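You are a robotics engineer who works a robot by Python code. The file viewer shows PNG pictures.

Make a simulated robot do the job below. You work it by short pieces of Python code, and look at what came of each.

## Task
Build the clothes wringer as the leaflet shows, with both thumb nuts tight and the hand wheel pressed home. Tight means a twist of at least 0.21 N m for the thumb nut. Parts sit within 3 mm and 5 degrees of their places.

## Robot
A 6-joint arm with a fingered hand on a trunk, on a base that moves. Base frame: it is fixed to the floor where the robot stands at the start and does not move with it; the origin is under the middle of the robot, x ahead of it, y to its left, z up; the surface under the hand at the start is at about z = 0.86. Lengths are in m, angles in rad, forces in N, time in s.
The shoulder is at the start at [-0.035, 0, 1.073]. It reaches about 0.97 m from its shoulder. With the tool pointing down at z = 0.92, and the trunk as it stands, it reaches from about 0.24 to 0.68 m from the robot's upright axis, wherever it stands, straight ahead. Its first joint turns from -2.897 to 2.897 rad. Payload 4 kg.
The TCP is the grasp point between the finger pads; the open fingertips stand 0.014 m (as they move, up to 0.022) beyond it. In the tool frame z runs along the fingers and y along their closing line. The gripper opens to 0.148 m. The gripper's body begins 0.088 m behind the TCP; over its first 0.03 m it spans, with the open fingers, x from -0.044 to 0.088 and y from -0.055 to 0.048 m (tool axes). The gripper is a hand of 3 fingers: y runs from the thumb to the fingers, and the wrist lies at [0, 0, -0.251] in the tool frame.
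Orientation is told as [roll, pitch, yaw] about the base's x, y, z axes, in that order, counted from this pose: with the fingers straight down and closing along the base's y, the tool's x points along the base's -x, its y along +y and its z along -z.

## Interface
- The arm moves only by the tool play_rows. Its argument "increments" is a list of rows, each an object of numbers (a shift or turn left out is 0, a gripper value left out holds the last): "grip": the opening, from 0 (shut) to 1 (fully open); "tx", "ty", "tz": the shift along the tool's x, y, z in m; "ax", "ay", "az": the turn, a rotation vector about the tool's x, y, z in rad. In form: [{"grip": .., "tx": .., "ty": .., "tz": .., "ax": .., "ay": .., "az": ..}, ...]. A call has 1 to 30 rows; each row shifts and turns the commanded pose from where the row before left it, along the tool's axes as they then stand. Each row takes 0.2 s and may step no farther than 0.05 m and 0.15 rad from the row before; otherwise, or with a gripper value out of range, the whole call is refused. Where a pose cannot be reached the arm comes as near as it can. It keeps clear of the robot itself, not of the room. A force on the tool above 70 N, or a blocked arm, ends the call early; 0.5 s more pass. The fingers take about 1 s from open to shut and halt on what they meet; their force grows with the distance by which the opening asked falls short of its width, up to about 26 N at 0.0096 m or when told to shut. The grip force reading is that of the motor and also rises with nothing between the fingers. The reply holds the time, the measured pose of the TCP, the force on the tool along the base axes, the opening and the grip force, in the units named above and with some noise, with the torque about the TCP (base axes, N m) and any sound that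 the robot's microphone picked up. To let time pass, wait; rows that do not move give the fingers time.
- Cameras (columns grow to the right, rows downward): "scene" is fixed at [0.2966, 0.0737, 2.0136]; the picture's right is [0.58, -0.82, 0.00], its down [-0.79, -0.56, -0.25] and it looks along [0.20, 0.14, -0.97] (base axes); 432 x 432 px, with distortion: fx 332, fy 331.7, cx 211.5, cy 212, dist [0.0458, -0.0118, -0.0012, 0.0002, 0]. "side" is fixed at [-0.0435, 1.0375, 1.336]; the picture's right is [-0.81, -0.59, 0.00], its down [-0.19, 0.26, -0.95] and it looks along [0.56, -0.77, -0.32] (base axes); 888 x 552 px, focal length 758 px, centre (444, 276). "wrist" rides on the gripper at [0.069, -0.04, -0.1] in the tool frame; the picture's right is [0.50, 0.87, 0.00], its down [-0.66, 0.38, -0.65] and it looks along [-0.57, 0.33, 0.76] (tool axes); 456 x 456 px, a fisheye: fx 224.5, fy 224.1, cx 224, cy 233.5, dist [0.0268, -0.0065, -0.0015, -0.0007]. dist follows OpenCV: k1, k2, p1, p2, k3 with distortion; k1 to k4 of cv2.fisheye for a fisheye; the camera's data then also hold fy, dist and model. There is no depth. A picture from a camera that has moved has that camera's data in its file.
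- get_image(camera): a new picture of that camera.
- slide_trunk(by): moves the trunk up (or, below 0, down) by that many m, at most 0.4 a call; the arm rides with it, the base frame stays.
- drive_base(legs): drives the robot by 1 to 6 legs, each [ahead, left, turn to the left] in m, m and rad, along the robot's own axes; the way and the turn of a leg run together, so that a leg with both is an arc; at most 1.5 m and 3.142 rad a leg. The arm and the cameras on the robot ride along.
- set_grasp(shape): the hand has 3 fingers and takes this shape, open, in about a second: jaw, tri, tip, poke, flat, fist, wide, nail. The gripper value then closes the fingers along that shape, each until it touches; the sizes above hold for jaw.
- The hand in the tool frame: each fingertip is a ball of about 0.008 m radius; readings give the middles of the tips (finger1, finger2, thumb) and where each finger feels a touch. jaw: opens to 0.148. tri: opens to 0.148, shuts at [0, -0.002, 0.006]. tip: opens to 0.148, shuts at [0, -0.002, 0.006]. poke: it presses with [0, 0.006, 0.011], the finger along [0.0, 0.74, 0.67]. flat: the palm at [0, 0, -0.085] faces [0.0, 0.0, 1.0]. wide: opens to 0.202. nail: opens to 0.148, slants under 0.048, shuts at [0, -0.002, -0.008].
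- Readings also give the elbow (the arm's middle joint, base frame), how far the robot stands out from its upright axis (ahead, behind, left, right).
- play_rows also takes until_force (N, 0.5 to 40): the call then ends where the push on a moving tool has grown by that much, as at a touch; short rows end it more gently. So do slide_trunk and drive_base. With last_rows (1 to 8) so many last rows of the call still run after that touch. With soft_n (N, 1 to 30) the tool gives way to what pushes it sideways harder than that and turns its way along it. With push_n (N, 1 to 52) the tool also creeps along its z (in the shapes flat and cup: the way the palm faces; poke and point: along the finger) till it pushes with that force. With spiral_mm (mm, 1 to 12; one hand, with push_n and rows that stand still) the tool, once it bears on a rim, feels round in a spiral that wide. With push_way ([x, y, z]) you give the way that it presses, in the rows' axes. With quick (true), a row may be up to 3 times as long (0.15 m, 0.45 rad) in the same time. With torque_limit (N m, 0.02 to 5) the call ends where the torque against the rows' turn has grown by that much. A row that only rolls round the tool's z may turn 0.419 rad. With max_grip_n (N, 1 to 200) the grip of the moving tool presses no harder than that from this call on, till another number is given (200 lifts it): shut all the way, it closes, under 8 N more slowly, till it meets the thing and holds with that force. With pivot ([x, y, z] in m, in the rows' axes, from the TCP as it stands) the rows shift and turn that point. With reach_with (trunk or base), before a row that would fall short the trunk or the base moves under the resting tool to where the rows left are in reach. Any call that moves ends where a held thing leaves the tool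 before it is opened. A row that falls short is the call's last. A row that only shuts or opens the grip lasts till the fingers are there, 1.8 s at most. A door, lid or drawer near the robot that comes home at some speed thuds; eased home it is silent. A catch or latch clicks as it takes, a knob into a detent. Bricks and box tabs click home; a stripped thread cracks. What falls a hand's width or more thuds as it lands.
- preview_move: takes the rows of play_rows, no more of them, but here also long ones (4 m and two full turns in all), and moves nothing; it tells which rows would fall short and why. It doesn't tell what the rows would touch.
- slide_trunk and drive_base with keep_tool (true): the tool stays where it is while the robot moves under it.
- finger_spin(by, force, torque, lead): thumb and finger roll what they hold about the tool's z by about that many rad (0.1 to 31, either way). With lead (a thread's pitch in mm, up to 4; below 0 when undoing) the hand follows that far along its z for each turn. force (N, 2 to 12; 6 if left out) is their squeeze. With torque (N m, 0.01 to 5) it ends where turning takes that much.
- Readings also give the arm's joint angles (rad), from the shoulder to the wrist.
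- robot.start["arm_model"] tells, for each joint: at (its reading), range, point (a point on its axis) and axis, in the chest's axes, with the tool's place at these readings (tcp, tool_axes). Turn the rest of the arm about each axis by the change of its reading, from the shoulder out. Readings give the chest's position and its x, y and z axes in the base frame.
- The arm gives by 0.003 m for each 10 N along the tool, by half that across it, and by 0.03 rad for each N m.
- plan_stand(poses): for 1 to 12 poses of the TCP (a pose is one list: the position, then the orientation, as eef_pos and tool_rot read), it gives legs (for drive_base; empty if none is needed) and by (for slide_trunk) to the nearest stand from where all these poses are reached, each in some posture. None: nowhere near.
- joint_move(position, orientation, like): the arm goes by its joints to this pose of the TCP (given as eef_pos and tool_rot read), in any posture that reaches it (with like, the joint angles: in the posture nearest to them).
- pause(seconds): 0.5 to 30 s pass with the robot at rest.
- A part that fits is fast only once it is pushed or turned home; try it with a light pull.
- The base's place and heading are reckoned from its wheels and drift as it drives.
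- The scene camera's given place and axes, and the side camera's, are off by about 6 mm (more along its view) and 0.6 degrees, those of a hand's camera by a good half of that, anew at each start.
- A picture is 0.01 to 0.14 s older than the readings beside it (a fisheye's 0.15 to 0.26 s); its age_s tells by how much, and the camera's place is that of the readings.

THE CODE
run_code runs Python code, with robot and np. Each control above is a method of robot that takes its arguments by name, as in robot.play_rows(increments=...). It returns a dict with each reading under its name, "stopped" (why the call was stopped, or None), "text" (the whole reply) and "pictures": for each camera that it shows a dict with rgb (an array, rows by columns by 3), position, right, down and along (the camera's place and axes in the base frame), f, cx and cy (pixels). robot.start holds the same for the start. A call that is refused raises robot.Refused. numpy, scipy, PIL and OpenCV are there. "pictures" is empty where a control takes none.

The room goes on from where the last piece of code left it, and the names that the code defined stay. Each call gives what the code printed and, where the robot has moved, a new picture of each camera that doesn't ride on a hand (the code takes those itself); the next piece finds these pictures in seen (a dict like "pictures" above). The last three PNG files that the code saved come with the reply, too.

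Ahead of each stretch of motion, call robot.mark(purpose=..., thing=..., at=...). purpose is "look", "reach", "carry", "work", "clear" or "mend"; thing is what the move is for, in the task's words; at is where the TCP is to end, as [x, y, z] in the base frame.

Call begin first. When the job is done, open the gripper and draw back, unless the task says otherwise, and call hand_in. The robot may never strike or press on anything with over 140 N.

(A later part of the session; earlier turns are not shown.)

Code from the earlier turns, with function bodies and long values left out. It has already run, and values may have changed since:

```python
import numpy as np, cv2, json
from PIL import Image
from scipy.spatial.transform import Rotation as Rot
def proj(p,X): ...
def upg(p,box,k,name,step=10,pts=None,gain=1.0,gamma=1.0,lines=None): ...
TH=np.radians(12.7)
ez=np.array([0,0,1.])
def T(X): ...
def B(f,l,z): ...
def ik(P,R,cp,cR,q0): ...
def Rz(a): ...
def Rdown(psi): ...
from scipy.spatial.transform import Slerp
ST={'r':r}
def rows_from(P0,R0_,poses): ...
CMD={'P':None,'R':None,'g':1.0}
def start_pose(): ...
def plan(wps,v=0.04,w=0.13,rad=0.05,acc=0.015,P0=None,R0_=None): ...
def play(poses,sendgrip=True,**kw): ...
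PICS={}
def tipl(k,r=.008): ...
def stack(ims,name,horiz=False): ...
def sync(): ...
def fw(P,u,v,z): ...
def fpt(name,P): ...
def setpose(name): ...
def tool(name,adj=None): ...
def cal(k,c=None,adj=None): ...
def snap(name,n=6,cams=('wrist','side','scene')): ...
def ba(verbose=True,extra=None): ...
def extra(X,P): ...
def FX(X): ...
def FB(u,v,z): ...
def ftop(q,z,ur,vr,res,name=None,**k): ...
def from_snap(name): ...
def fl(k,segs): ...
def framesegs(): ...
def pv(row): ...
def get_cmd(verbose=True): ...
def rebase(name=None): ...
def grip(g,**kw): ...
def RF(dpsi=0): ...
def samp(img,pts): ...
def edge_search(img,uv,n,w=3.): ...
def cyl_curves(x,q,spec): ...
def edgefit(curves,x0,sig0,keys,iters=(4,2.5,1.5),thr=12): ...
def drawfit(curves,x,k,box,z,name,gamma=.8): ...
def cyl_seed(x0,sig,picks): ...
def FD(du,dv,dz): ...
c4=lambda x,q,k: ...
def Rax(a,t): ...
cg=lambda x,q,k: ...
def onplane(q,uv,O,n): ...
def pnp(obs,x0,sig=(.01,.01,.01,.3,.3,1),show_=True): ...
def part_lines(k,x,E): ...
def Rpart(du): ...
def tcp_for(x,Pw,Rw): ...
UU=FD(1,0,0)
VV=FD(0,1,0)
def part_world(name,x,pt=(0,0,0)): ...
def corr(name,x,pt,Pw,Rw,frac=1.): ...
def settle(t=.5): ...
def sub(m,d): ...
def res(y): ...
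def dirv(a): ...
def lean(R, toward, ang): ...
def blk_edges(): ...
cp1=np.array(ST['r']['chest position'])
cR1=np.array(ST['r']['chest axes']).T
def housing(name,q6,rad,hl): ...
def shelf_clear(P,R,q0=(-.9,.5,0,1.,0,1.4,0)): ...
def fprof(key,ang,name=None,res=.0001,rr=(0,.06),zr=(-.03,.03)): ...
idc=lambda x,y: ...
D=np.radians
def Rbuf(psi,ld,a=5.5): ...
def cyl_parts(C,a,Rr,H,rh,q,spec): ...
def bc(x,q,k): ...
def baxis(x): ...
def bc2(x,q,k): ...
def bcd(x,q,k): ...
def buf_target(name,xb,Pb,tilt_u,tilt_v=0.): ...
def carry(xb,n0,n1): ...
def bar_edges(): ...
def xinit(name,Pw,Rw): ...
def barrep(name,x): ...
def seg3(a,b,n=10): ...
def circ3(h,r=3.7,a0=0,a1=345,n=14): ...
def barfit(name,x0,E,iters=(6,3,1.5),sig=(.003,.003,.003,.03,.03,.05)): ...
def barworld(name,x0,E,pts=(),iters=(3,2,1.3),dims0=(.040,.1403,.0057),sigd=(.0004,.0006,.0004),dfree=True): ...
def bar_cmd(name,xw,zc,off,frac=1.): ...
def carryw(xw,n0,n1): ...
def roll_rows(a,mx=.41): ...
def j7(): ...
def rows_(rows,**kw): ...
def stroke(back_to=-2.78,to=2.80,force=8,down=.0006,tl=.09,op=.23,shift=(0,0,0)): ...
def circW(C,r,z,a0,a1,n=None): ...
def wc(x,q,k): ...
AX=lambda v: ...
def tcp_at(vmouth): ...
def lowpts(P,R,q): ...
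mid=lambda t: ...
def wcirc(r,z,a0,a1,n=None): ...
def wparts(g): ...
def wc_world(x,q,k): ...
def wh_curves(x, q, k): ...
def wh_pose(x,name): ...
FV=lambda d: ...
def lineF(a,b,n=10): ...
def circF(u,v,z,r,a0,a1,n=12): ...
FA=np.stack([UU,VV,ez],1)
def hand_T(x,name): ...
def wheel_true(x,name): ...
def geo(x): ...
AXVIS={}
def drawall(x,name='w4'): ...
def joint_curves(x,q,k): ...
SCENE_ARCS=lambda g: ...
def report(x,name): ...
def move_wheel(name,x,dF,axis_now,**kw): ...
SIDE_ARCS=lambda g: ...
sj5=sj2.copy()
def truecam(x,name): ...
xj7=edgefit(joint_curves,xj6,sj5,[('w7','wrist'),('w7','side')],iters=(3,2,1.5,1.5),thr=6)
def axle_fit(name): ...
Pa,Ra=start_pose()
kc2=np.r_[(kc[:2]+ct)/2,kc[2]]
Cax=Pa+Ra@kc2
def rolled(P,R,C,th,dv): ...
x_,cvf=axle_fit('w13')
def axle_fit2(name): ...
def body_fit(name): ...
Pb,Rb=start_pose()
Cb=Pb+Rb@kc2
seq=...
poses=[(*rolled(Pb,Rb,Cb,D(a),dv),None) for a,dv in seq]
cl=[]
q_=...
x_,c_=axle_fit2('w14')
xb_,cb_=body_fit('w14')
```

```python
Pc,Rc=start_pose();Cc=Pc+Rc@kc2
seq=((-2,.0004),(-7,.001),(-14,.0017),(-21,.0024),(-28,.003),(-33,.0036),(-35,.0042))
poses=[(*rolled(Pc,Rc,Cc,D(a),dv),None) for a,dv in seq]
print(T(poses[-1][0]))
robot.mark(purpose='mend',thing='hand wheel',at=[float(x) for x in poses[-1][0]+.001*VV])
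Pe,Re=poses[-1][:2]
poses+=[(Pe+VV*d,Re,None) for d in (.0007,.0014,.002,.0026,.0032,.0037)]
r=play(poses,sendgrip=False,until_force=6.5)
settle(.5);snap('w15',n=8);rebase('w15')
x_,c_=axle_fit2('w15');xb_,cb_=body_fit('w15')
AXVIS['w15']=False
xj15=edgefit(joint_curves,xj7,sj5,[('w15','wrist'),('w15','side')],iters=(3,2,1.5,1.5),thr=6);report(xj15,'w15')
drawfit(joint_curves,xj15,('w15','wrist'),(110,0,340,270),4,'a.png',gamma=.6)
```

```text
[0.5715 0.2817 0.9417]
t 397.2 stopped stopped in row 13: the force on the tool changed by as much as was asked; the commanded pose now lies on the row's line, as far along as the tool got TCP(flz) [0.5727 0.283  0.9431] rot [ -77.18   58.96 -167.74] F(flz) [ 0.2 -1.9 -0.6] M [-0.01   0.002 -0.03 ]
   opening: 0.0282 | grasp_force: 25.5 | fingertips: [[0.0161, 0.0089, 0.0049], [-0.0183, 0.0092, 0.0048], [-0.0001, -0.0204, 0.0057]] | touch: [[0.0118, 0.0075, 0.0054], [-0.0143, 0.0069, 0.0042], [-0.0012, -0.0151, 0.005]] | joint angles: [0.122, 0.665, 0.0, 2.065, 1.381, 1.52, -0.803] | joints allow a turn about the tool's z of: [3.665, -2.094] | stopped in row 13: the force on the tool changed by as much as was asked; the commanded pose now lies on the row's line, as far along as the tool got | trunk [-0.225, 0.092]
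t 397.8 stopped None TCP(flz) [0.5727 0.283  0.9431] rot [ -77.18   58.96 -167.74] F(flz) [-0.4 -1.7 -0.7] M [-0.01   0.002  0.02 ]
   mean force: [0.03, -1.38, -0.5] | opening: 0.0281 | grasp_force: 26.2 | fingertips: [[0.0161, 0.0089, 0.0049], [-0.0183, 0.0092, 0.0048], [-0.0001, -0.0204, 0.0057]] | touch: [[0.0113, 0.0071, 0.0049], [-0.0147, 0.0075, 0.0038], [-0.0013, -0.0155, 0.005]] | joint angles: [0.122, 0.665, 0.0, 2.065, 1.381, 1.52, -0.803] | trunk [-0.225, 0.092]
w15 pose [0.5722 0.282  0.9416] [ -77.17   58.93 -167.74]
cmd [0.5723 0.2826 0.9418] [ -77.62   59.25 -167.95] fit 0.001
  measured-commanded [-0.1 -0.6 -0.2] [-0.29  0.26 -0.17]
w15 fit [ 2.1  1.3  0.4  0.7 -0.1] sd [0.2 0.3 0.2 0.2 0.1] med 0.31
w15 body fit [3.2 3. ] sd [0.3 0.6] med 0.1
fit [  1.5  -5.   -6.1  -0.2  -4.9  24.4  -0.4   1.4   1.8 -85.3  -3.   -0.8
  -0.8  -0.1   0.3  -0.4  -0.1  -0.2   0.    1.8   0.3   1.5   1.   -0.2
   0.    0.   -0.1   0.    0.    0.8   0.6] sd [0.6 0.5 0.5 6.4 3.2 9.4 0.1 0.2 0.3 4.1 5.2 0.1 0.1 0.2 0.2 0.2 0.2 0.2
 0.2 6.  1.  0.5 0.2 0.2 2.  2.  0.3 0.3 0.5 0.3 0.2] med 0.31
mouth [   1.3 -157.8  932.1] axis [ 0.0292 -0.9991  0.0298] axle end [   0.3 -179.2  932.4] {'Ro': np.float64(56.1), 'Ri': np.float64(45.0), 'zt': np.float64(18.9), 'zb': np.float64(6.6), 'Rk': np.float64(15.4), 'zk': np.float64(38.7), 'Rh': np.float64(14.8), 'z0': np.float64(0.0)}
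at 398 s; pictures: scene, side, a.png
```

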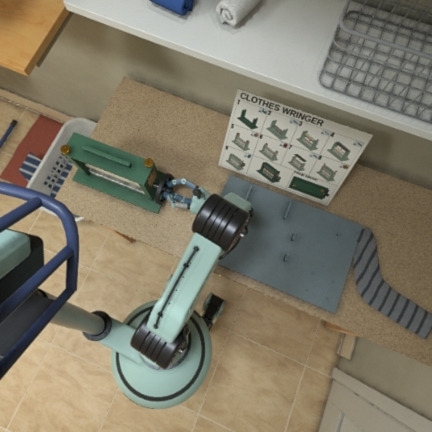

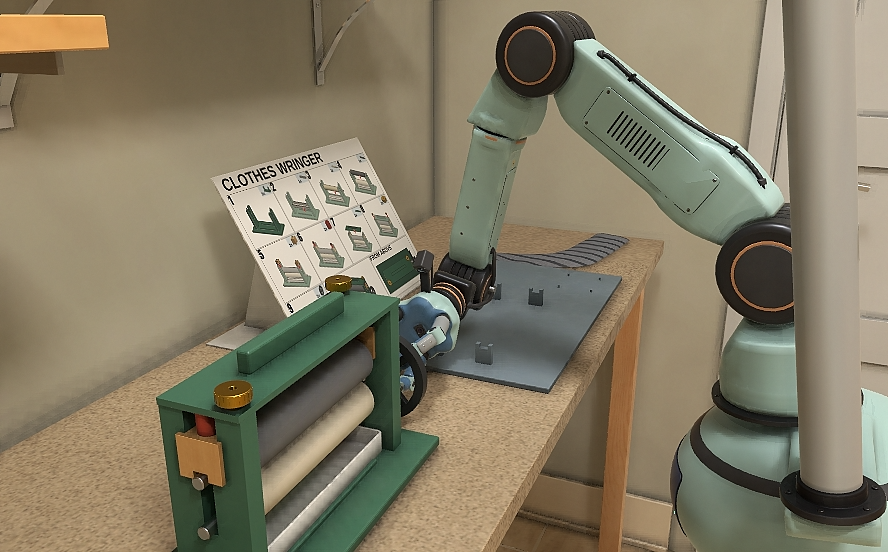

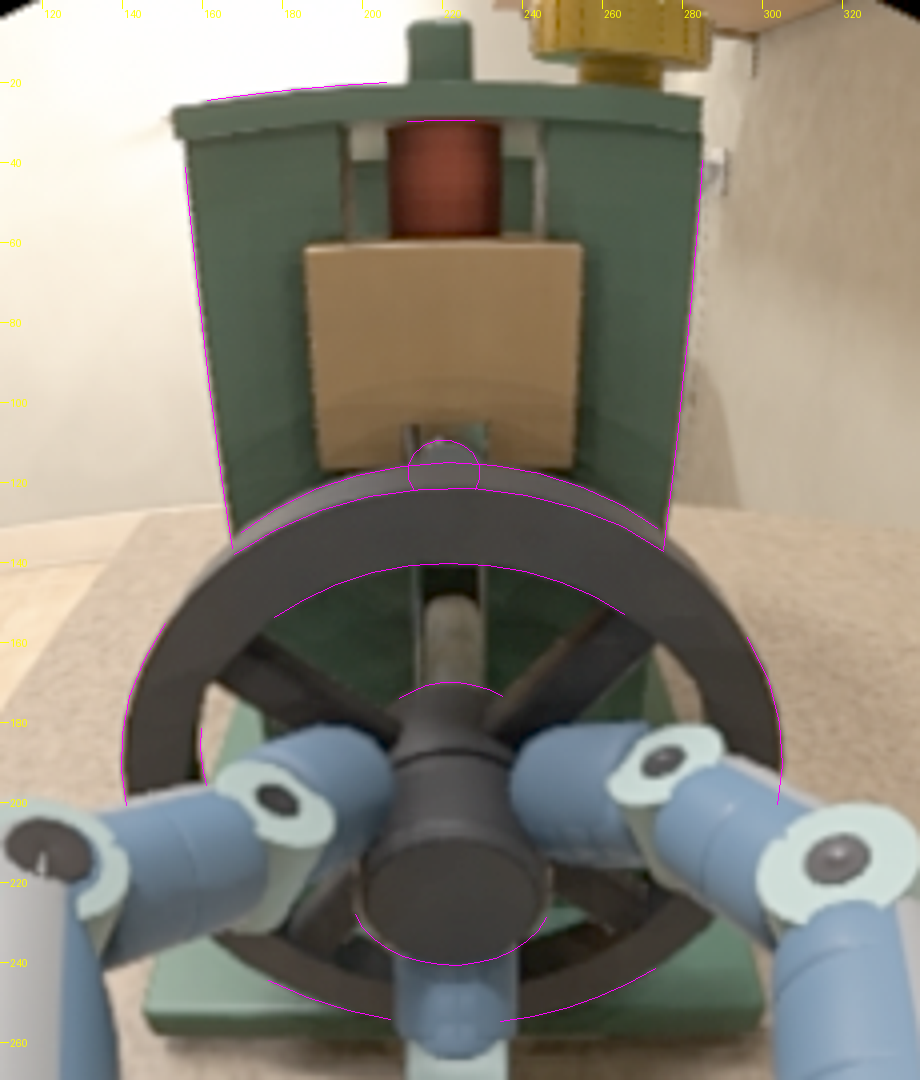

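```python
Pd,Rd=start_pose()
P1=Pd+FA@np.array([-.0005,0,-.001])
robot.mark(purpose='mend',thing='hand wheel',at=[float(x) for x in P1+.002*VV])
poses=[(P1,Rd,None)]+[(P1+VV*d,Rd,None) for d in (.0008,.0016,.0023,.0029,.0034,.0038)]
r=play(poses,sendgrip=False,until_force=8.5)
settle(.5);snap('w16',n=8);rebase('w16')
x_,c_=axle_fit2('w16');xb_,cb_=body_fit('w16')
AXVIS['w16']=False
xj16=edgefit(joint_curves,xj7,sj5,[('w16','wrist'),('w16','side')],iters=(3,2,1.5,1.5),thr=6);report(xj16,'w16')
```

```text
t 399.7 stopped None TCP(flz) [0.5723 0.2834 0.9429] rot [ -77.35   59.07 -167.97] F(flz) [ 0.2 -6.8 -0.1] M [ 0.061 -0.003  0.   ]
   opening: 0.0281 | grasp_force: 25.7 | fingertips: [[0.0161, 0.0089, 0.0049], [-0.0183, 0.0092, 0.0048], [-0.0001, -0.0204, 0.0057]] | touch: [[0.0122, 0.0064, 0.005], [-0.0149, 0.007, 0.0037], [-0.0005, -0.0144, 0.0058]] | joint angles: [0.12, 0.665, 0.0, 2.066, 1.384, 1.52, -0.805] | joints allow a turn about the tool's z of: [3.665, -2.094] | trunk [-0.225, 0.092]
t 400.2 stopped None TCP(flz) [0.5723 0.2834 0.9429] rot [ -77.35   59.07 -167.97] F(flz) [ 0.5 -7.3  1.2] M [0.036 0.023 0.01 ]
   mean force: [2.47, -6.58, 0.31] | opening: 0.0281 | grasp_force: 25.9 | fingertips: [[0.0161, 0.0089, 0.0049], [-0.0183, 0.0092, 0.0048], [-0.0001, -0.0204, 0.0057]] | touch: [[0.0115, 0.0067, 0.0042], [-0.0141, 0.0072, 0.0038], [-0.001, -0.0152, 0.0041]] | joint angles: [0.12, 0.665, 0.0, 2.066, 1.384, 1.52, -0.805] | trunk [-0.225, 0.092]
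w16 pose [0.5718 0.2824 0.9413] [ -77.33   58.99 -167.94]
cmd [0.572  0.2864 0.9407] [ -77.61   59.24 -167.95] fit 0.0008
  measured-commanded [-0.3 -4.   0.6] [-0.19  0.21 -0.23]
w16 fit [ 2.1  1.4  0.4  0.6 -0.2] sd [0.2 0.3 0.2 0.2 0.1] med 0.26
w16 body fit [3.3 3.1] sd [0.3 0.6] med 0.09
fit [  1.4  -5.1  -6.   -1.8  -4.8  22.9  -0.5   1.4   2.  -74.1 -14.2  -0.8
  -0.7  -0.1   0.3  -0.3  -0.1  -0.2   0.    1.8   0.3   1.5   0.9  -0.2
   0.    0.   -0.1   0.9   0.    0.6   0.6] sd [0.6 0.5 0.5 6.4 3.1 8.6 0.1 0.2 0.3 4.  4.9 0.1 0.1 0.2 0.2 0.2 0.2 0.2
 0.2 6.  1.  0.5 0.2 0.2 2.  2.  0.3 0.2 0.5 0.4 0.2] med 0.24
mouth [   1.2 -157.7  932.2] axis [ 0.015  -0.9997  0.019 ] axle end [   0.3 -179.2  932.4] {'Ro': np.float64(56.1), 'Ri': np.float64(45.1), 'zt': np.float64(18.8), 'zb': np.float64(6.6), 'Rk': np.float64(15.4), 'zk': np.float64(38.7), 'Rh': np.float64(14.8), 'z0': np.float64(0.0)}
at 400 s; pictures: scene, side
```

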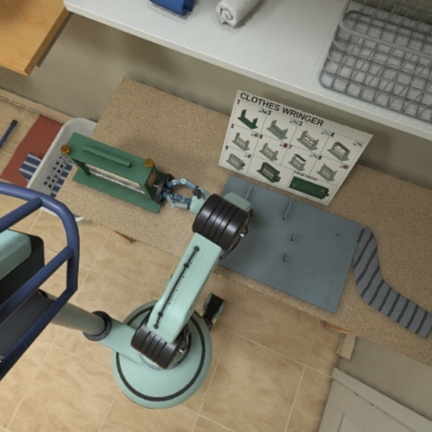

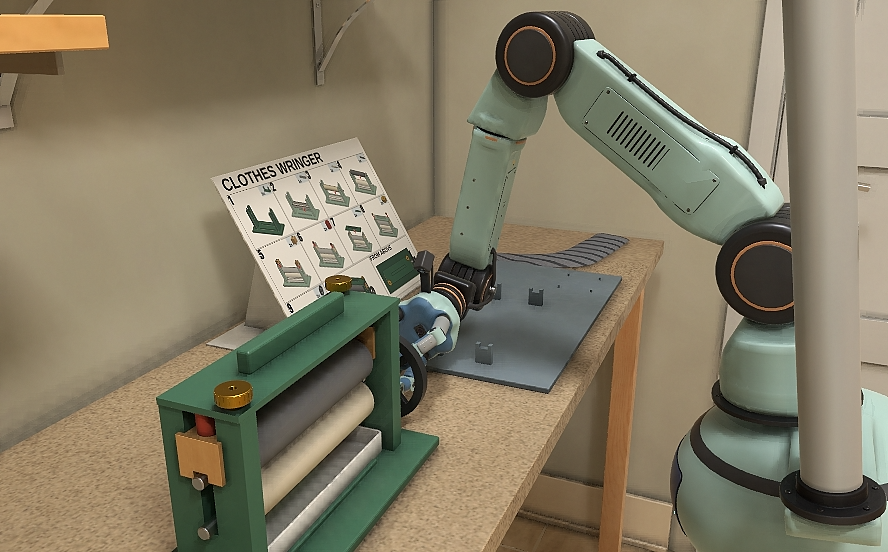

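```python
Pd,Rd=start_pose()
P1=Pd+FA@np.array([.0003,0,0])
robot.mark(purpose='mend',thing='hand wheel',at=[float(x) for x in P1])
poses=[(P1+VV*d,Rd,None) for d in (.0006,.0012,.0018,.0023)]
r=play(poses,sendgrip=False)
settle(.5);snap('w17',n=8);rebase('w17')
x_,c_=axle_fit2('w17');xb_,cb_=body_fit('w17')
AXVIS['w17']=False
xj17=edgefit(joint_curves,xj7,sj5,[('w17','wrist'),('w17','side')],iters=(3,2,1.5,1.5),thr=6);report(xj17,'w17')
```

```text
t 401.5 stopped None TCP(flz) [0.5719 0.2834 0.9413] rot [ -77.58   58.96 -168.2 ] F(flz) [  0.5 -11.8   1.3] M [ 0.117 -0.026  0.06 ]
   opening: 0.0281 | grasp_force: 26.0 | fingertips: [[0.0161, 0.0089, 0.0049], [-0.0183, 0.0092, 0.0048], [-0.0001, -0.0204, 0.0057]] | touch: [[0.0122, 0.0065, 0.0041], [-0.0133, 0.007, 0.0047], [-0.0014, -0.0143, 0.0046]] | joint angles: [0.117, 0.667, 0.0, 2.065, 1.386, 1.52, -0.806] | joints allow a turn about the tool's z of: [3.665, -2.094] | trunk [-0.225, 0.092]
t 402.0 stopped None TCP(flz) [0.5719 0.2835 0.9413] rot [ -77.58   58.96 -168.2 ] F(flz) [  0.6 -11.9   0.7] M [0.072 0.045 0.01 ]
   mean force: [2.84, -11.15, 1.62] | opening: 0.0281 | grasp_force: 26.0 | fingertips: [[0.0161, 0.0089, 0.0049], [-0.0183, 0.0092, 0.0048], [-0.0001, -0.0204, 0.0057]] | touch: [[0.012, 0.0063, 0.0049], [-0.0135, 0.0073, 0.0037], [-0.0011, -0.0158, 0.0055]] | joint angles: [0.117, 0.667, 0.0, 2.065, 1.386, 1.52, -0.806] | trunk [-0.225, 0.092]
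w17 pose [0.5717 0.2833 0.9407] [ -77.62   58.97 -168.2 ]
cmd [0.5724 0.2887 0.9407] [ -77.61   59.24 -167.94] fit 0.001
  measured-commanded [-0.7 -5.4  0. ] [-0.05  0.26 -0.24]
w17 fit [ 2.6  1.9  0.2  0.5 -0.2] sd [0.2 0.3 0.2 0.2 0.1] med 0.24
w17 body fit [3.7 3.3] sd [0.3 0.6] med 0.12
fit [  1.7  -5.2  -6.3  -1.3  -4.1  26.4  -0.5   1.6   2.3 -64.7  -9.8  -0.8
  -0.7  -0.1   0.3  -0.4  -0.1  -0.2   0.    1.8   0.3   1.6   0.9  -0.2
   0.    0.   -0.1   0.7   0.    1.6   0.4] sd [0.6 0.5 0.5 6.5 3.2 9.6 0.1 0.2 0.3 3.9 4.7 0.1 0.1 0.2 0.2 0.2 0.2 0.2
 0.2 6.  1.  0.5 0.2 0.2 2.  2.  0.3 0.3 0.5 0.4 0.3] med 0.27
mouth [   1.2 -157.2  931.9] axis [ 0.0225 -0.9997  0.0064] axle end [   0.3 -179.2  932.4] {'Ro': np.float64(56.1), 'Ri': np.float64(45.1), 'zt': np.float64(18.8), 'zb': np.float64(6.6), 'Rk': np.float64(15.4), 'zk': np.float64(38.7), 'Rh': np.float64(14.8), 'z0': np.float64(0.0)}
at 402 s; pictures: scene, side
```

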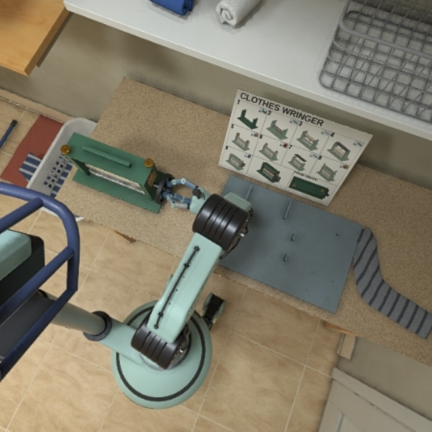

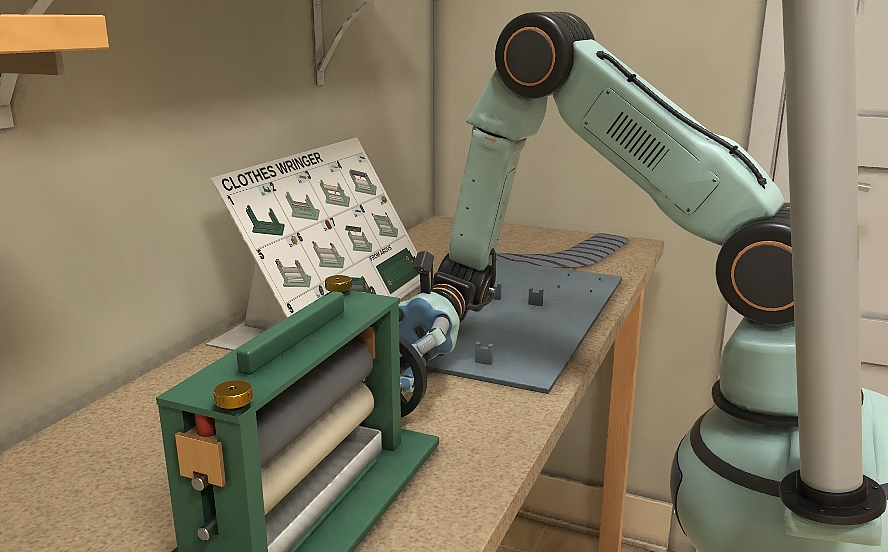

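```python
Pd,Rd=start_pose()
P1=Pd+FA@np.array([-.0003,0,0])
robot.mark(purpose='mend',thing='hand wheel',at=[float(x) for x in P1-.006*VV])
ds=(-.002,-.006,-.010,-.0135,-.015,-.015,-.0135,-.011,-.0085,-.0065,-.005,-.004,-.003,-.0023)
poses=[(P1+VV*d,Rd,None) for d in ds]
r=play(poses,sendgrip=False)
settle(.5);snap('w18',n=8);rebase('w18')
x_,c_=axle_fit2('w18');xb_,cb_=body_fit('w18')
AXVIS['w18']=False
xj18=edgefit(joint_curves,xj7,sj5,[('w18','wrist'),('w18','side')],iters=(3,2,1.5,1.5),thr=6);report(xj18,'w18')
```

```text
t 405.3 stopped None TCP(flz) [0.572  0.283  0.9416] rot [ -77.75   59.13 -168.03] F(flz) [ 0.2 -7.5 -0.3] M [ 0.071 -0.047  0.03 ]
   opening: 0.0284 | grasp_force: 26.3 | fingertips: [[0.0161, 0.0089, 0.0049], [-0.0183, 0.0092, 0.0048], [-0.0006, -0.019, 0.0035]] | touch: [[0.0113, 0.0062, 0.0057], [-0.0139, 0.0084, 0.0042], [-0.0015, -0.015, 0.0055]] | joint angles: [0.119, 0.668, 0.0, 2.063, 1.382, 1.524, -0.805] | joints allow a turn about the tool's z of: [3.665, -2.094] | heard: snap | trunk [-0.225, 0.092]
t 405.8 stopped None TCP(flz) [0.572  0.283  0.9416] rot [ -77.64   59.19 -167.97] F(flz) [ 0.3 -8.4 -1.1] M [ 0.025 -0.026  0.01 ]
   mean force: [2.03, -7.88, -0.75] | opening: 0.0289 | grasp_force: 26.1 | fingertips: [[0.0161, 0.0089, 0.0049], [-0.0183, 0.0092, 0.0048], [-0.0006, -0.019, 0.0035]] | touch: [[0.0121, 0.0069, 0.0052], [-0.0145, 0.0086, 0.0036], [-0.0019, -0.0154, 0.0051]] | joint angles: [0.119, 0.668, 0.0, 2.063, 1.382, 1.524, -0.805] | trunk [-0.225, 0.092]
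w18 pose [0.5719 0.2828 0.9411] [ -77.69   59.11 -168.04]
cmd [0.572  0.2868 0.9408] [ -77.61   59.24 -167.94] fit 0.0008
  measured-commanded [-0.1 -4.1  0.2] [ 0.01  0.13 -0.03]
w18 fit [ 2.6  1.9  0.2  0.5 -0.2] sd [0.2 0.3 0.2 0.2 0.1] med 0.32
w18 body fit [3.7 3.4] sd [0.3 0.6] med 0.15
fit [  1.8  -5.   -6.2  -0.7  -3.7  25.3  -0.3   1.3   2.3 -59.4  -2.4  -0.8
  -0.8  -0.1   0.3  -0.2  -0.   -0.1  -0.    1.8   0.3   1.4   1.   -0.1
   0.    0.   -0.1   0.8   0.    0.2   0.5] sd [0.6 0.5 0.5 6.5 3.2 9.4 0.1 0.2 0.3 3.9 4.7 0.1 0.1 0.2 0.2 0.2 0.2 0.2
 0.2 6.  1.  0.5 0.2 0.2 2.  2.  0.3 0.2 0.5 0.4 0.2] med 0.3
mouth [   1.4 -157.5  932.3] axis [ 0.0322 -0.9995 -0.0007] axle end [   0.3 -179.2  932.4] {'Ro': np.float64(56.1), 'Ri': np.float64(45.0), 'zt': np.float64(18.9), 'zb': np.float64(6.6), 'Rk': np.float64(15.6), 'zk': np.float64(38.8), 'Rh': np.float64(14.9), 'z0': np.float64(-0.0)}
at 406 s; pictures: scene, side
```

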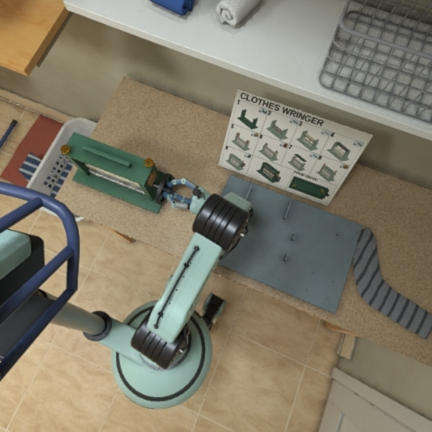

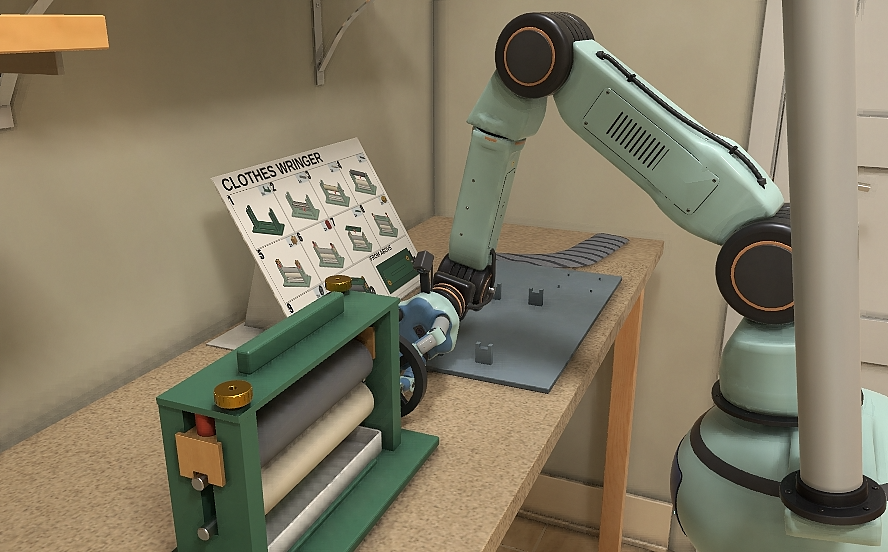

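```python
print(TH,cp1,cR1.round(3));print(ST['r']['text'])
print([(n,PICS[n,'wrist']['tips'][2].round(3).tolist()) for (n,c) in PICS if c=='wrist' and abs(PICS[n,c]['tips'][2][1])>.05])
Image.fromarray(PICS['w18','scene']['rgb']).resize((1000,1000),Image.BICUBIC).save('a.png')
```

```text
0.22165681500327983 [0.1049 0.1283 1.0769] [[ 0.968 -0.189  0.166]
 [ 0.186  0.982  0.032]
 [-0.169  0.     0.986]]
time: 405.8
eef_pos: [0.4958, 0.4018, 0.9416]
tool_rot: [-1.355, 1.033, -2.71]
contact_force: [2.1, -8.1, -1.1]
mean force: [2.03, -7.88, -0.75]
moment: [0.03, -0.02, 0.01]
opening: 0.0289
grasp_force: 26.1
shape: tip
fingertips: [[0.0161, 0.0089, 0.0049], [-0.0183, 0.0092, 0.0048], [-0.0006, -0.019, 0.0035]]
touch: [[0.0121, 0.0069, 0.0052], [-0.0145, 0.0086, 0.0036], [-0.0019, -0.0154, 0.0051]]
joint angles: [0.119, 0.668, 0.0, 2.063, 1.382, 1.524, -0.805]
elbow: [0.4368, 0.1593, 1.2952]
trunk travel left (down, up): [-0.225, 0.092]
robot x, y, heading: [0.168, 0.1378, 0.194]
stands out: [0.434, 0.302, 0.338, 0.26]
chest position: [0.105, 0.1254, 1.0767]
chest axes: [[0.9679, 0.1863, -0.1687], [-0.1889, 0.982, 0.0008], [0.1658, 0.0311, 0.9857]]
[('s0', [0.0, -0.082, 0.005]), ('s1', [0.0, -0.082, 0.005]), ('t1', [0.0, -0.059, 0.006]), ('t2', [-0.001, -0.054, 0.006]), ('t7', [-0.0, -0.053, 0.006]), ('c1', [-0.0, -0.053, 0.006]), ('h8', [-0.0, -0.071, 0.005]), ('h9', [-0.0, -0.066, 0.006]), ('h10', [-0.0, -0.066, 0.005]), ('i1', [-0.0, -0.065, 0.004]), ('i2', [-0.0, -0.065, 0.004]), ('i3', [0.001, -0.066, 0.005]), ('i4', [0.0, -0.081, 0.007])]
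at 406 s; pictures: a.png
```

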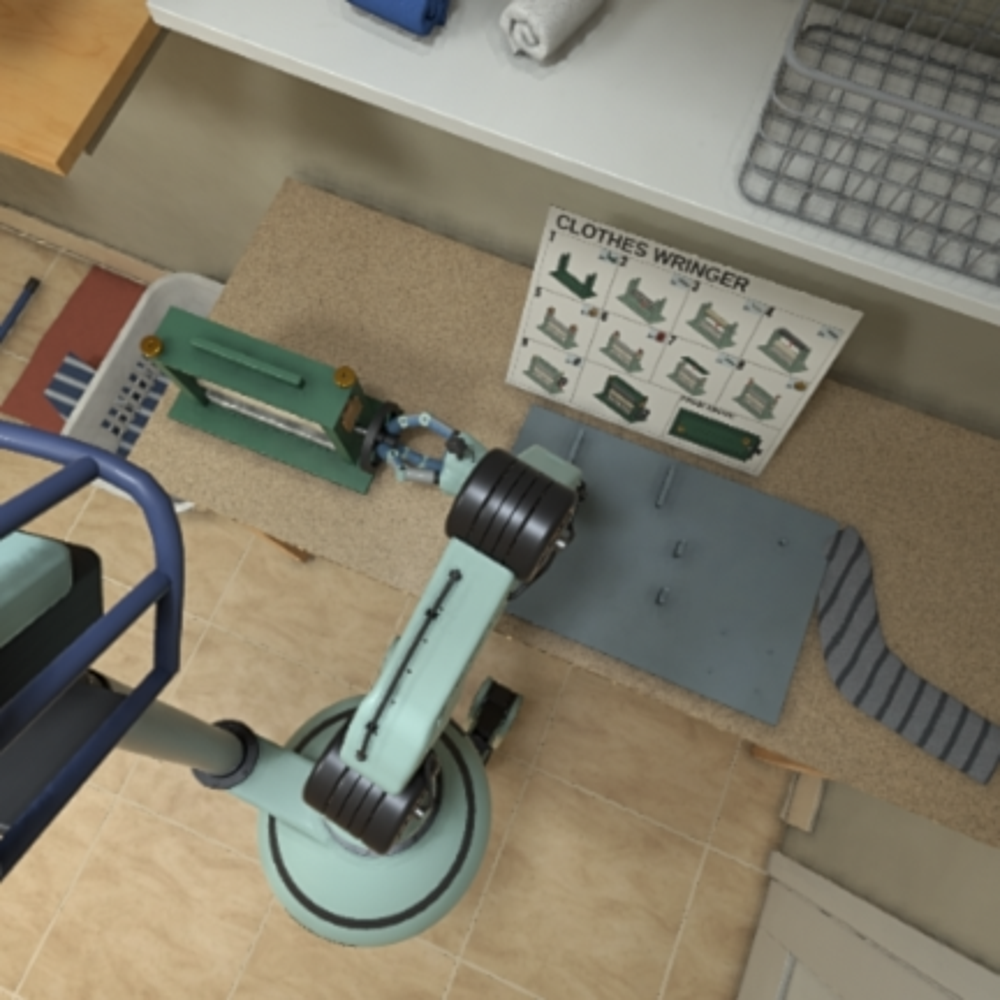

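```python
FDIR={'f1':np.array([.866,.5,0]),'f2':np.array([-.866,.5,0]),'th':np.array([0,-1.,0])}
def finger_pts(prof): return {k:np.array([d*r+np.array([0,0,z]) for r,z in prof]) for k,d in FDIR.items()}
prof=[(.04,-.088),(.072,-.045),(.081,-.014),(.082,.0155)]
for n,box,fn in (('i4',(120,130,480,430),'a.png'),('s1',None,'b.png')):
    P,R=tool(n);qq=cal((n,'side'));Ls=[proj(qq,P+c@R.T) for c in finger_pts(prof).values()]
    if box is None:
        c=proj(qq,P[None])[0].astype(int);box=(max(0,c[0]-80),max(0,c[1]-110),c[0]+80,c[1]+30)
    upg(PICS[n,'side'],box,3 if n=='i4' else 6,fn,step=20,lines=Ls,pts=np.concatenate(Ls))
P,R=tool('i4');qq=cal(('i4','wrist'));Ls=[proj(qq,P+c@R.T) for c in finger_pts(prof).values()]
upg(PICS['i4','wrist'],(0,0,456,456),2,'c.png',step=50,lines=Ls,pts=np.concatenate(Ls))
```

```text
at 406 s; pictures: a.png, b.png, c.png
```

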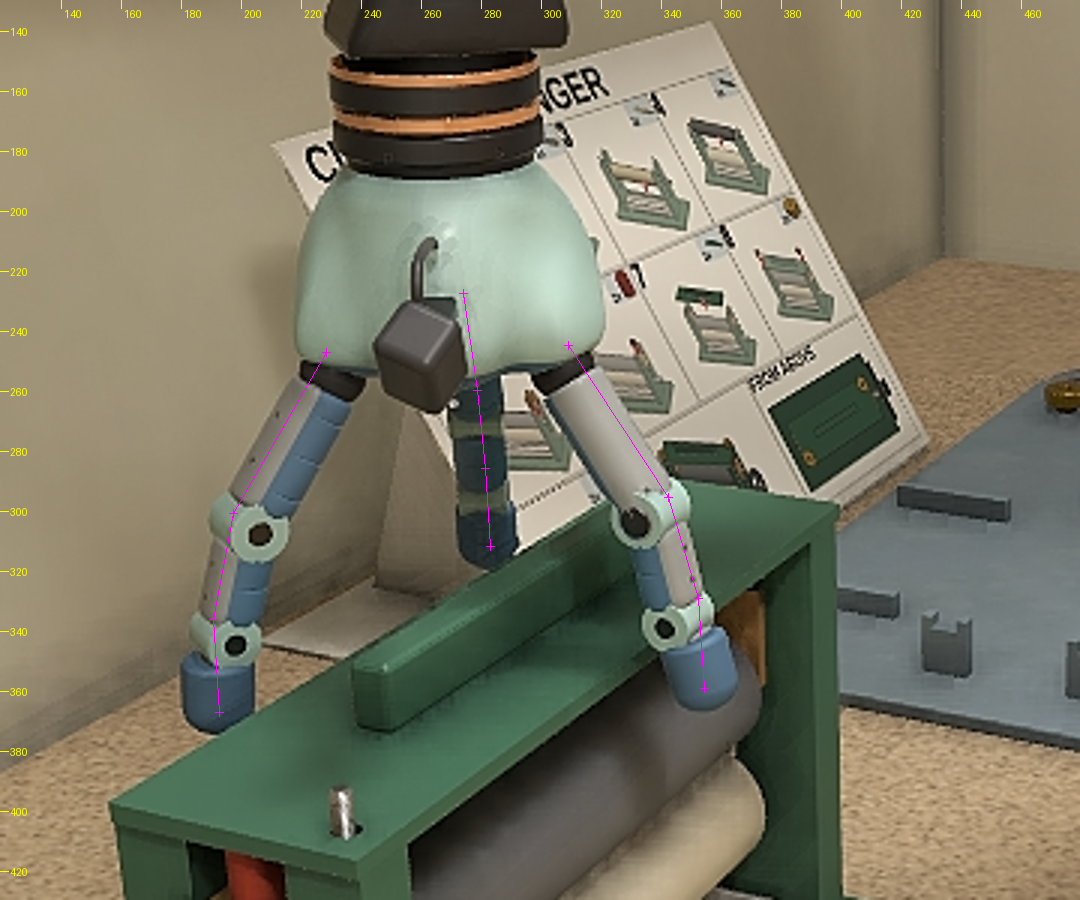

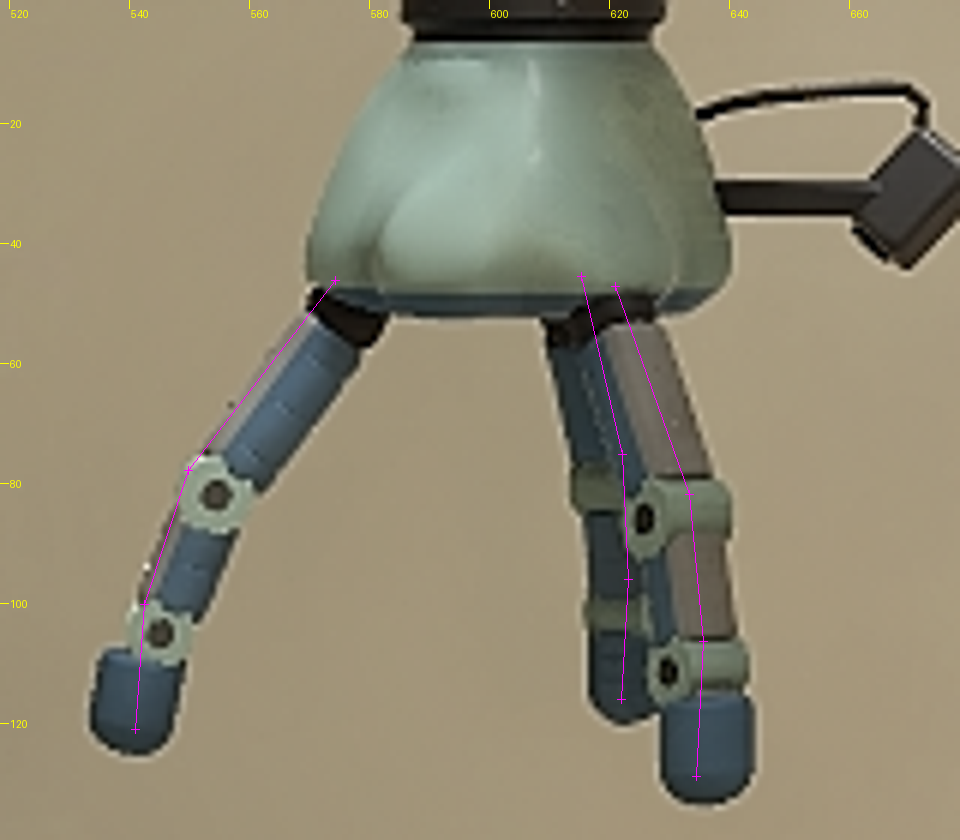

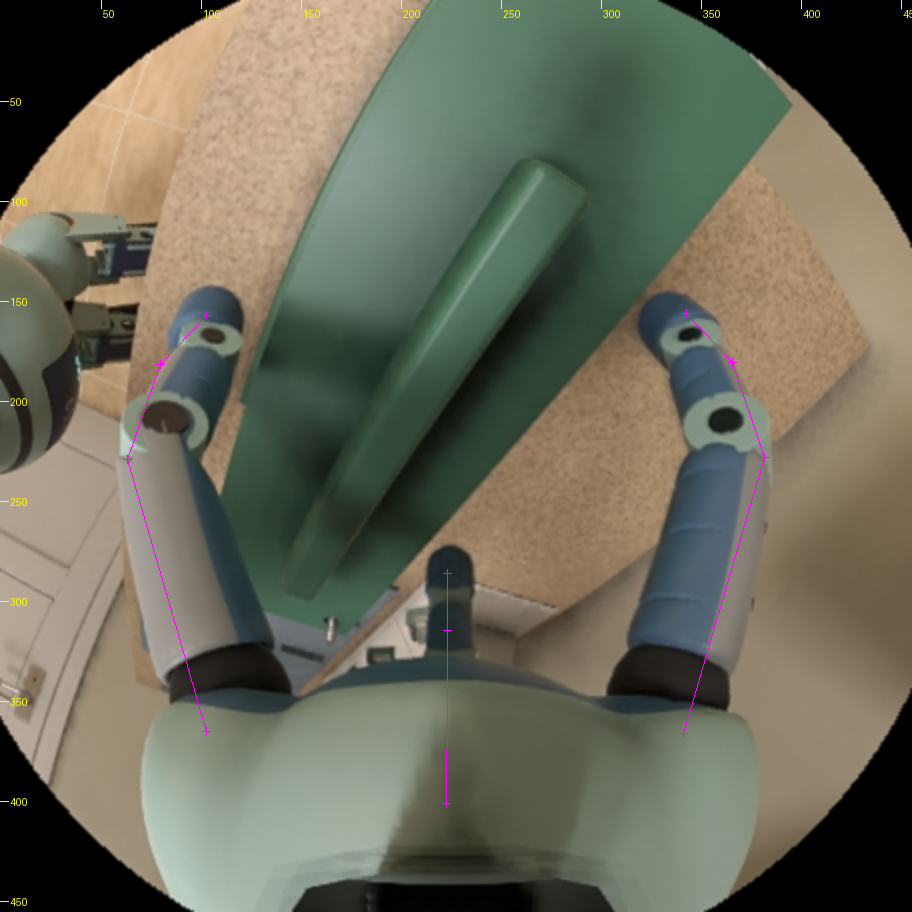

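```python
def hand_spheres(g):
    rt=.008+.074*g;rk=np.interp(g,[0,.28,1],[.046,.054,.067]);r2=np.interp(g,[0,.28,1],[.028,.042,.077])
    pr=np.array([(.035,-.088,.011),(rk,-.038,.012),(r2,-.008,.011),(rt,.011,.0105)])
    S=[]
    for d in FDIR.values():
        for a,b in zip(pr,pr[1:]):
            for t in np.linspace(0,1,5)[1:]:
                c=a+(b-a)*t;S.append(np.r_[d*c[0]+np.array([0,0,c[1]]),c[2]])
    for z,r in ((-.095,.035),(-.125,.032),(-.155,.02),(-.19,.027),(-.22,.027),(-.25,.035)):
        for a in np.linspace(0,2*np.pi,10)[:-1]: S.append([r*np.cos(a),r*np.sin(a),z,.02])
    S.append([.073,-.042,-.108,.022])
    return np.array(S)
BOX={'body':([-.0405,-.139,.868],[.0405,.139,1.047]),'flange':([-.022,-.1435,.98],[.022,.1435,1.02]),'grey':([-.007,-.145,.973],[.007,.147,.986]),
'nutL':([-.042,.114,1.04],[-.014,.142,1.063]),'nutR':([.014,-.142,1.04],[.042,-.114,1.063]),'ridge':([-.008,-.09,1.04],[.008,.09,1.066]),'plate':([-.074,-.168,.85],[.074,.168,.868]),'table':([-.2,-1.5,.8],[.5,.24,.8625]),'rim':([-.057,-.178,.875],[.057,-.158,.989]),'knob':([-.0155,-.198,.917],[.0155,-.17,.948])}
for i,(f0,l0) in enumerate(((.525,.085),(.601,.085))):
    c=FX(B(f0,l0,0));BOX['cr%d'%i]=([c[0]-.014,c[1]-.006,.8],[c[0]+.014,c[1]+.006,.896])
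c=FX(B(.605,.614,0));BOX['shelf']=([c[0],c[1],1.28],[.5,1.,1.335])
OFFS=np.array([.0012,-.005,-.0055])
def clear(P,R,g,skip=(),off=OFFS):
    S=hand_spheres(g);X=(P+S[:,:3]@R.T-FB(0,0,0))@FA+off;o={}
    for k,(lo,hi) in BOX.items():
        if k not in skip: o[k]=(np.linalg.norm(np.maximum(0,np.maximum(np.array(lo)-X,X-np.array(hi))),axis=1)-S[:,3]).min()
    k=min(o,key=o.get);return round(o[k],3),k
def pose_for(fk_,az,ln,lnaz,vtip):
    # finger's outward direction at azimuth az (deg from +u toward +v), wrist leaning ln deg toward lnaz
    d=FDIR[fk_];R=Rdown(0);w=R@d;a0=np.arctan2(w@VV,w@UU);R=Rz(D(az)-a0)@R
    R=lean(R,np.cos(D(lnaz))*UU+np.sin(D(lnaz))*VV,D(ln))
    return FB(0,vtip,.9324)-R@(d*.082+np.array([0,0,.008])),R
for fk_ in ('th','f1','f2'):
  for az,ln,lnaz in ((-90,0,0),(-90,20,180),(-70,20,180),(-60,15,180),(-60,25,180),(-45,15,180),(-45,25,170),(-75,30,180)):
    P,R=pose_for(fk_,az,ln,lnaz,.155)
    best=None
    for j7 in (-2,0,2):
        q_,e=ik(P,R,cp1,cR1,[-.8,.8,0,1.,0,1.2,j7])
        if best is None or e<best[1]-1e-5: best=(q_,e)
    print(fk_,az,ln,T(P).round(3),best[0].round(2),round(best[1],4),clear(P,R,1,off=np.zeros(3)))
```

```text
th -90 0 [0.562 0.714 0.94 ] [-1.05  1.22  0.    0.21 -0.15  1.59 -0.58] 0.0146 (np.float64(0.005), 'body')
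th -90 20 [0.56  0.714 0.94 ] [-1.16  0.98  0.    0.78 -0.5   1.19 -0.32] 0.0 (np.float64(0.005), 'body')
th -70 20 [0.533 0.709 0.93 ] [-1.19  0.92  0.    0.93 -0.53  1.12 -0.59] 0.0 (np.float64(0.005), 'body')
th -60 15 [0.521 0.703 0.93 ] [-1.17  0.9   0.    0.94 -0.43  1.15 -0.82] 0.0 (np.float64(0.005), 'body')
th -60 25 [0.522 0.703 0.922] [-1.22  0.87  0.    1.08 -0.66  1.04 -0.62] 0.0 (np.float64(0.005), 'table')
th -45 15 [0.505 0.689 0.925] [-1.19  0.84  0.    1.08 -0.45  1.08 -1.04] 0.0 (np.float64(0.005), 'body')
th -45 25 [0.508 0.689 0.911] [-1.24  0.89  0.    1.1  -0.67  1.1  -0.87] 0.0 (np.float64(-0.003), 'table')
th -75 30 [0.54  0.711 0.929] [-1.23  0.9   0.    1.04 -0.75  1.05 -0.32] 0.0 (np.float64(0.005), 'body')
f1 -90 0 [0.562 0.714 0.94 ] [-1.05  1.22  0.    0.21 -0.15  1.59 -2.68] 0.0146 (np.float64(0.005), 'body')
f1 -90 20 [0.56  0.714 0.94 ] [-1.16  0.98  0.    0.78 -0.5   1.19 -2.42] 0.0 (np.float64(0.005), 'body')
f1 -70 20 [0.533 0.709 0.93 ] [-1.19  0.92  0.    0.93 -0.53  1.12 -2.69] 0.0 (np.float64(0.005), 'body')
f1 -60 15 [0.521 0.703 0.93 ] [-1.17  0.9   0.    0.94 -0.43  1.15 -2.92] 0.0 (np.float64(0.005), 'body')
f1 -60 25 [0.522 0.703 0.922] [-1.22  0.87  0.    1.08 -0.66  1.04 -2.72] 0.0 (np.float64(0.005), 'table')
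f1 -45 15 [0.505 0.689 0.925] [-1.21  0.81  0.    1.17 -0.52  1.02 -3.  ] 0.023 (np.float64(0.005), 'body')
f1 -45 25 [0.508 0.689 0.911] [-1.24  0.89  0.    1.1  -0.67  1.1  -2.96] 0.0 (np.float64(-0.003), 'table')
f1 -75 30 [0.54  0.711 0.929] [-1.23  0.9   0.    1.04 -0.75  1.05 -2.41] 0.0 (np.float64(0.005), 'body')
f2 -90 0 [0.562 0.714 0.94 ] [-1.05  1.22  0.    0.21 -0.15  1.59  1.51] 0.0147 (np.float64(0.005), 'body')
f2 -90 20 [0.56  0.714 0.94 ] [-1.16  0.98  0.    0.78 -0.5   1.19  1.77] 0.0 (np.float64(0.005), 'body')
f2 -70 20 [0.533 0.709 0.93 ] [-1.19  0.92  0.    0.93 -0.53  1.12  1.5 ] 0.0 (np.float64(0.005), 'body')
f2 -60 15 [0.521 0.703 0.93 ] [-1.17  0.9   0.    0.94 -0.43  1.15  1.27] 0.0 (np.float64(0.005), 'body')
f2 -60 25 [0.522 0.703 0.922] [-1.22  0.87  0.    1.08 -0.66  1.04  1.47] 0.0 (np.float64(0.005), 'table')
f2 -45 15 [0.505 0.689 0.925] [-1.19  0.84  0.    1.08 -0.45  1.08  1.06] 0.0 (np.float64(0.005), 'body')
f2 -45 25 [0.508 0.689 0.911] [-1.24  0.89  0.    1.09 -0.67  1.1   1.23] 0.0 (np.float64(-0.003), 'table')
f2 -75 30 [0.54  0.711 0.929] [-1.23  0.9   0.    1.04 -0.75  1.05  1.78] 0.0 (np.float64(0.005), 'body')
at 406 s; pictures: none, as the robot has not moved
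```

```python
Pd,Rd=start_pose()
Prel=Pd-.005*VV
PL,RL=pose_for('th',-70,20,180,.172)
sl=Slerp([0,1],Rot.from_matrix([Rd,RL]));print(np.degrees(Rot.from_matrix(RL@Rd.T).magnitude()))
R1=Rax(-UU,D(3))@Rd;print(FV(Rd[:,2]),FV(R1[:,2]))
wps=[(Prel-.032*VV+.001*ez,R1,.32),(FB(-.035,-.265,1.02),sl(.22).as_matrix(),.45),(FB(-.135,-.12,1.06),sl(.55).as_matrix(),.7),(FB(-.16,.12,1.04),sl(.9).as_matrix(),1.),(PL-.065*UU+.025*VV+.05*ez,RL,1.),(PL,RL,1.)]
g0=CMD['g'];CMD['g']=.3
poses=plan(wps,v=.04,w=.12,acc=.008,rad=.06,P0=Prel,R0_=Rd);CMD['g']=g0
q_=np.array(ST['r']['joint angles']);print(len(poses))
for P,R,g in poses:
    q_,e=ik(P,R,cp1,cR1,q_);print(FX(P).round(3),round(g,2),q_.round(2),round(e,3),clear(P,R,g),clear(P,R,g,skip=('knob','rim')),shelf_clear(P,R,q_)[0])
print(robot.preview_move(increments=rows_from(Pd,Rd,[(Prel,Rd,None)]+[(a,b,None) for a,b,c in poses])[:30])['text'])
```

```text
163.61294009274567
[-0.0048  0.9939 -0.1098] [-0.0048  0.9868 -0.1616]
34
[ 0.001 -0.2    0.941] 0.3 [ 0.14  0.66  0.    2.06  1.36  1.53 -0.8 ] 0.0 (np.float64(-0.002), 'knob') (np.float64(0.011), 'table') 0.569
[ 0.001 -0.213  0.941] 0.31 [ 0.16  0.65  0.    2.06  1.33  1.52 -0.79] 0.0 (np.float64(0.001), 'knob') (np.float64(0.013), 'table') 0.577
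[-0.    -0.227  0.945] 0.32 [ 0.19  0.63  0.    2.05  1.29  1.51 -0.78] 0.0 (np.float64(0.014), 'knob') (np.float64(0.017), 'table') 0.584
[-0.005 -0.234  0.955] 0.34 [ 0.2   0.6   0.    2.03  1.22  1.52 -0.8 ] 0.0 (np.float64(0.021), 'knob') (np.float64(0.028), 'table') 0.58
[-0.011 -0.24   0.969] 0.36 [ 0.21  0.56  0.    2.01  1.15  1.53 -0.82] 0.0 (np.float64(0.034), 'knob') (np.float64(0.044), 'table') 0.574
[-0.018 -0.248  0.984] 0.39 [ 0.21  0.51  0.    1.99  1.07  1.55 -0.84] 0.0 (np.float64(0.042), 'knob') (np.float64(0.061), 'table') 0.566
[-0.025 -0.255  0.999] 0.41 [ 0.21  0.46  0.    1.97  1.    1.56 -0.87] 0.0 (np.float64(0.05), 'knob') (np.float64(0.078), 'table') 0.559
[-0.033 -0.257  1.012] 0.44 [ 0.2   0.41  0.    1.96  0.94  1.57 -0.91] 0.0 (np.float64(0.055), 'knob') (np.float64(0.08), 'flange') 0.547
[-0.043 -0.251  1.022] 0.47 [ 0.16  0.35  0.    1.96  0.89  1.55 -0.94] 0.0 (np.float64(0.054), 'knob') (np.float64(0.073), 'flange') 0.528
[-0.055 -0.236  1.028] 0.5 [ 0.11  0.29  0.    1.99  0.85  1.51 -0.97] 0.0 (np.float64(0.047), 'knob') (np.float64(0.057), 'body') 0.502
[-0.067 -0.218  1.033] 0.53 [ 0.04  0.23  0.    2.01  0.82  1.46 -0.99] 0.0 (np.float64(0.035), 'rim') (np.float64(0.04), 'body') 0.473
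[-0.08  -0.2    1.038] 0.56 [-0.03  0.17  0.    2.03  0.78  1.4  -1.  ] 0.0 (np.float64(0.017), 'rim') (np.float64(0.036), 'body') 0.445
[-0.092 -0.182  1.043] 0.59 [-0.11  0.12  0.    2.05  0.74  1.35 -1.  ] 0.0 (np.float64(0.003), 'rim') (np.float64(0.039), 'body') 0.417
[-0.105 -0.164  1.048] 0.62 [-0.2   0.06  0.    2.06  0.7   1.29 -0.98] 0.0 (np.float64(0.008), 'rim') (np.float64(0.024), 'body') 0.391
[-0.117 -0.145  1.053] 0.66 [-0.3   0.02  0.    2.07  0.65  1.23 -0.95] 0.0 (np.float64(0.015), 'body') (np.float64(0.015), 'body') 0.365
[-0.128 -0.125  1.056] 0.69 [-0.41 -0.01  0.    2.07  0.58  1.17 -0.9 ] 0.0 (np.float64(0.009), 'body') (np.float64(0.009), 'body') 0.34
[-0.135 -0.102  1.058] 0.72 [-0.53 -0.02  0.    2.05  0.51  1.11 -0.84] 0.0 (np.float64(0.016), 'body') (np.float64(0.016), 'body') 0.308
[-0.14  -0.075  1.056] 0.76 [-0.65 -0.01  0.    2.02  0.42  1.05 -0.77] 0.0 (np.float64(0.02), 'body') (np.float64(0.02), 'body') 0.272
[-0.143 -0.047  1.054] 0.79 [-0.77  0.03  0.    1.97  0.31  1.01 -0.69] 0.0 (np.float64(0.023), 'body') (np.float64(0.023), 'body') 0.24
[-0.146 -0.018  1.052] 0.83 [-0.87  0.07  0.    1.92  0.2   0.98 -0.61] 0.0 (np.float64(0.026), 'body') (np.float64(0.026), 'body') 0.219
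[-0.149  0.01   1.049] 0.86 [-0.97  0.12  0.    1.86  0.08  0.97 -0.53] 0.0 (np.float64(0.029), 'body') (np.float64(0.029), 'body') 0.204
[-0.151  0.038  1.047] 0.9 [-1.06  0.18  0.    1.79 -0.03  0.98 -0.47] 0.0 (np.float64(0.032), 'body') (np.float64(0.032), 'body') 0.183
[-0.154  0.067  1.044] 0.93 [-1.14  0.24  0.    1.72 -0.15  1.   -0.41] 0.0 (np.float64(0.035), 'body') (np.float64(0.035), 'body') 0.175
[-0.156  0.095  1.041] 0.97 [-1.21  0.31  0.    1.64 -0.25  1.03 -0.38] 0.0 (np.float64(0.036), 'nutL') (np.float64(0.036), 'nutL') 0.182
[-0.153  0.126  1.035] 1.0 [-1.26  0.4   0.    1.54 -0.34  1.07 -0.37] 0.0 (np.float64(0.044), 'nutL') (np.float64(0.044), 'nutL') 0.195
[-0.143  0.158  1.025] 1.0 [-1.28  0.5   0.    1.42 -0.39  1.1  -0.38] 0.0 (np.float64(0.065), 'nutL') (np.float64(0.065), 'nutL') 0.198
[-0.129  0.192  1.012] 1.0 [-1.29  0.62  0.    1.27 -0.43  1.14 -0.41] 0.0 (np.float64(0.055), 'body') (np.float64(0.055), 'body') 0.199
[-0.115  0.226  0.999] 1.0 [-1.3   0.74  0.    1.09 -0.47  1.19 -0.46] 0.0 (np.float64(0.037), 'body') (np.float64(0.037), 'body') 0.199
[-0.098  0.255  0.985] 1.0 [-1.3   0.87  0.    0.9  -0.5   1.25 -0.52] 0.0 (np.float64(0.033), 'body') (np.float64(0.033), 'body') 0.2
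[-0.078  0.265  0.968] 1.0 [-1.28  0.95  0.    0.8  -0.52  1.26 -0.57] 0.0 (np.float64(0.034), 'body') (np.float64(0.034), 'body') 0.191
[-0.058  0.26   0.952] 1.0 [-1.25  0.97  0.    0.79 -0.51  1.23 -0.59] 0.0 (np.float64(0.028), 'body') (np.float64(0.028), 'body') 0.181
[-0.042  0.254  0.94 ] 1.0 [-1.22  0.98  0.    0.8  -0.51  1.2  -0.6 ] 0.0 (np.float64(0.023), 'body') (np.float64(0.023), 'body') 0.174
[-0.033  0.25   0.933] 1.0 [-1.2   0.98  0.    0.8  -0.51  1.19 -0.61] 0.0 (np.float64(0.019), 'body') (np.float64(0.019), 'body') 0.171
[-0.029  0.249  0.93 ] 1.0 [-1.2   0.98  0.    0.8  -0.51  1.18 -0.62] 0.0 (np.float64(0.017), 'body') (np.float64(0.017), 'body') 0.17
would fall short: row 23, 24, 25, 26, 27, 28, 29, 30 (row 23: the arm would meet the robot's body; short by 0.018 m and 0.07 rad; another posture of the arm reaches the last pose; with reach_with the robot looks for a place from which the rows are in reach)
fingertips at the last pose, as now bent (base frame): [[0.276, 0.814, 0.975], [0.302, 0.833, 0.985], [0.303, 0.799, 0.983]]
at 406 s; pictures: scene, side
```

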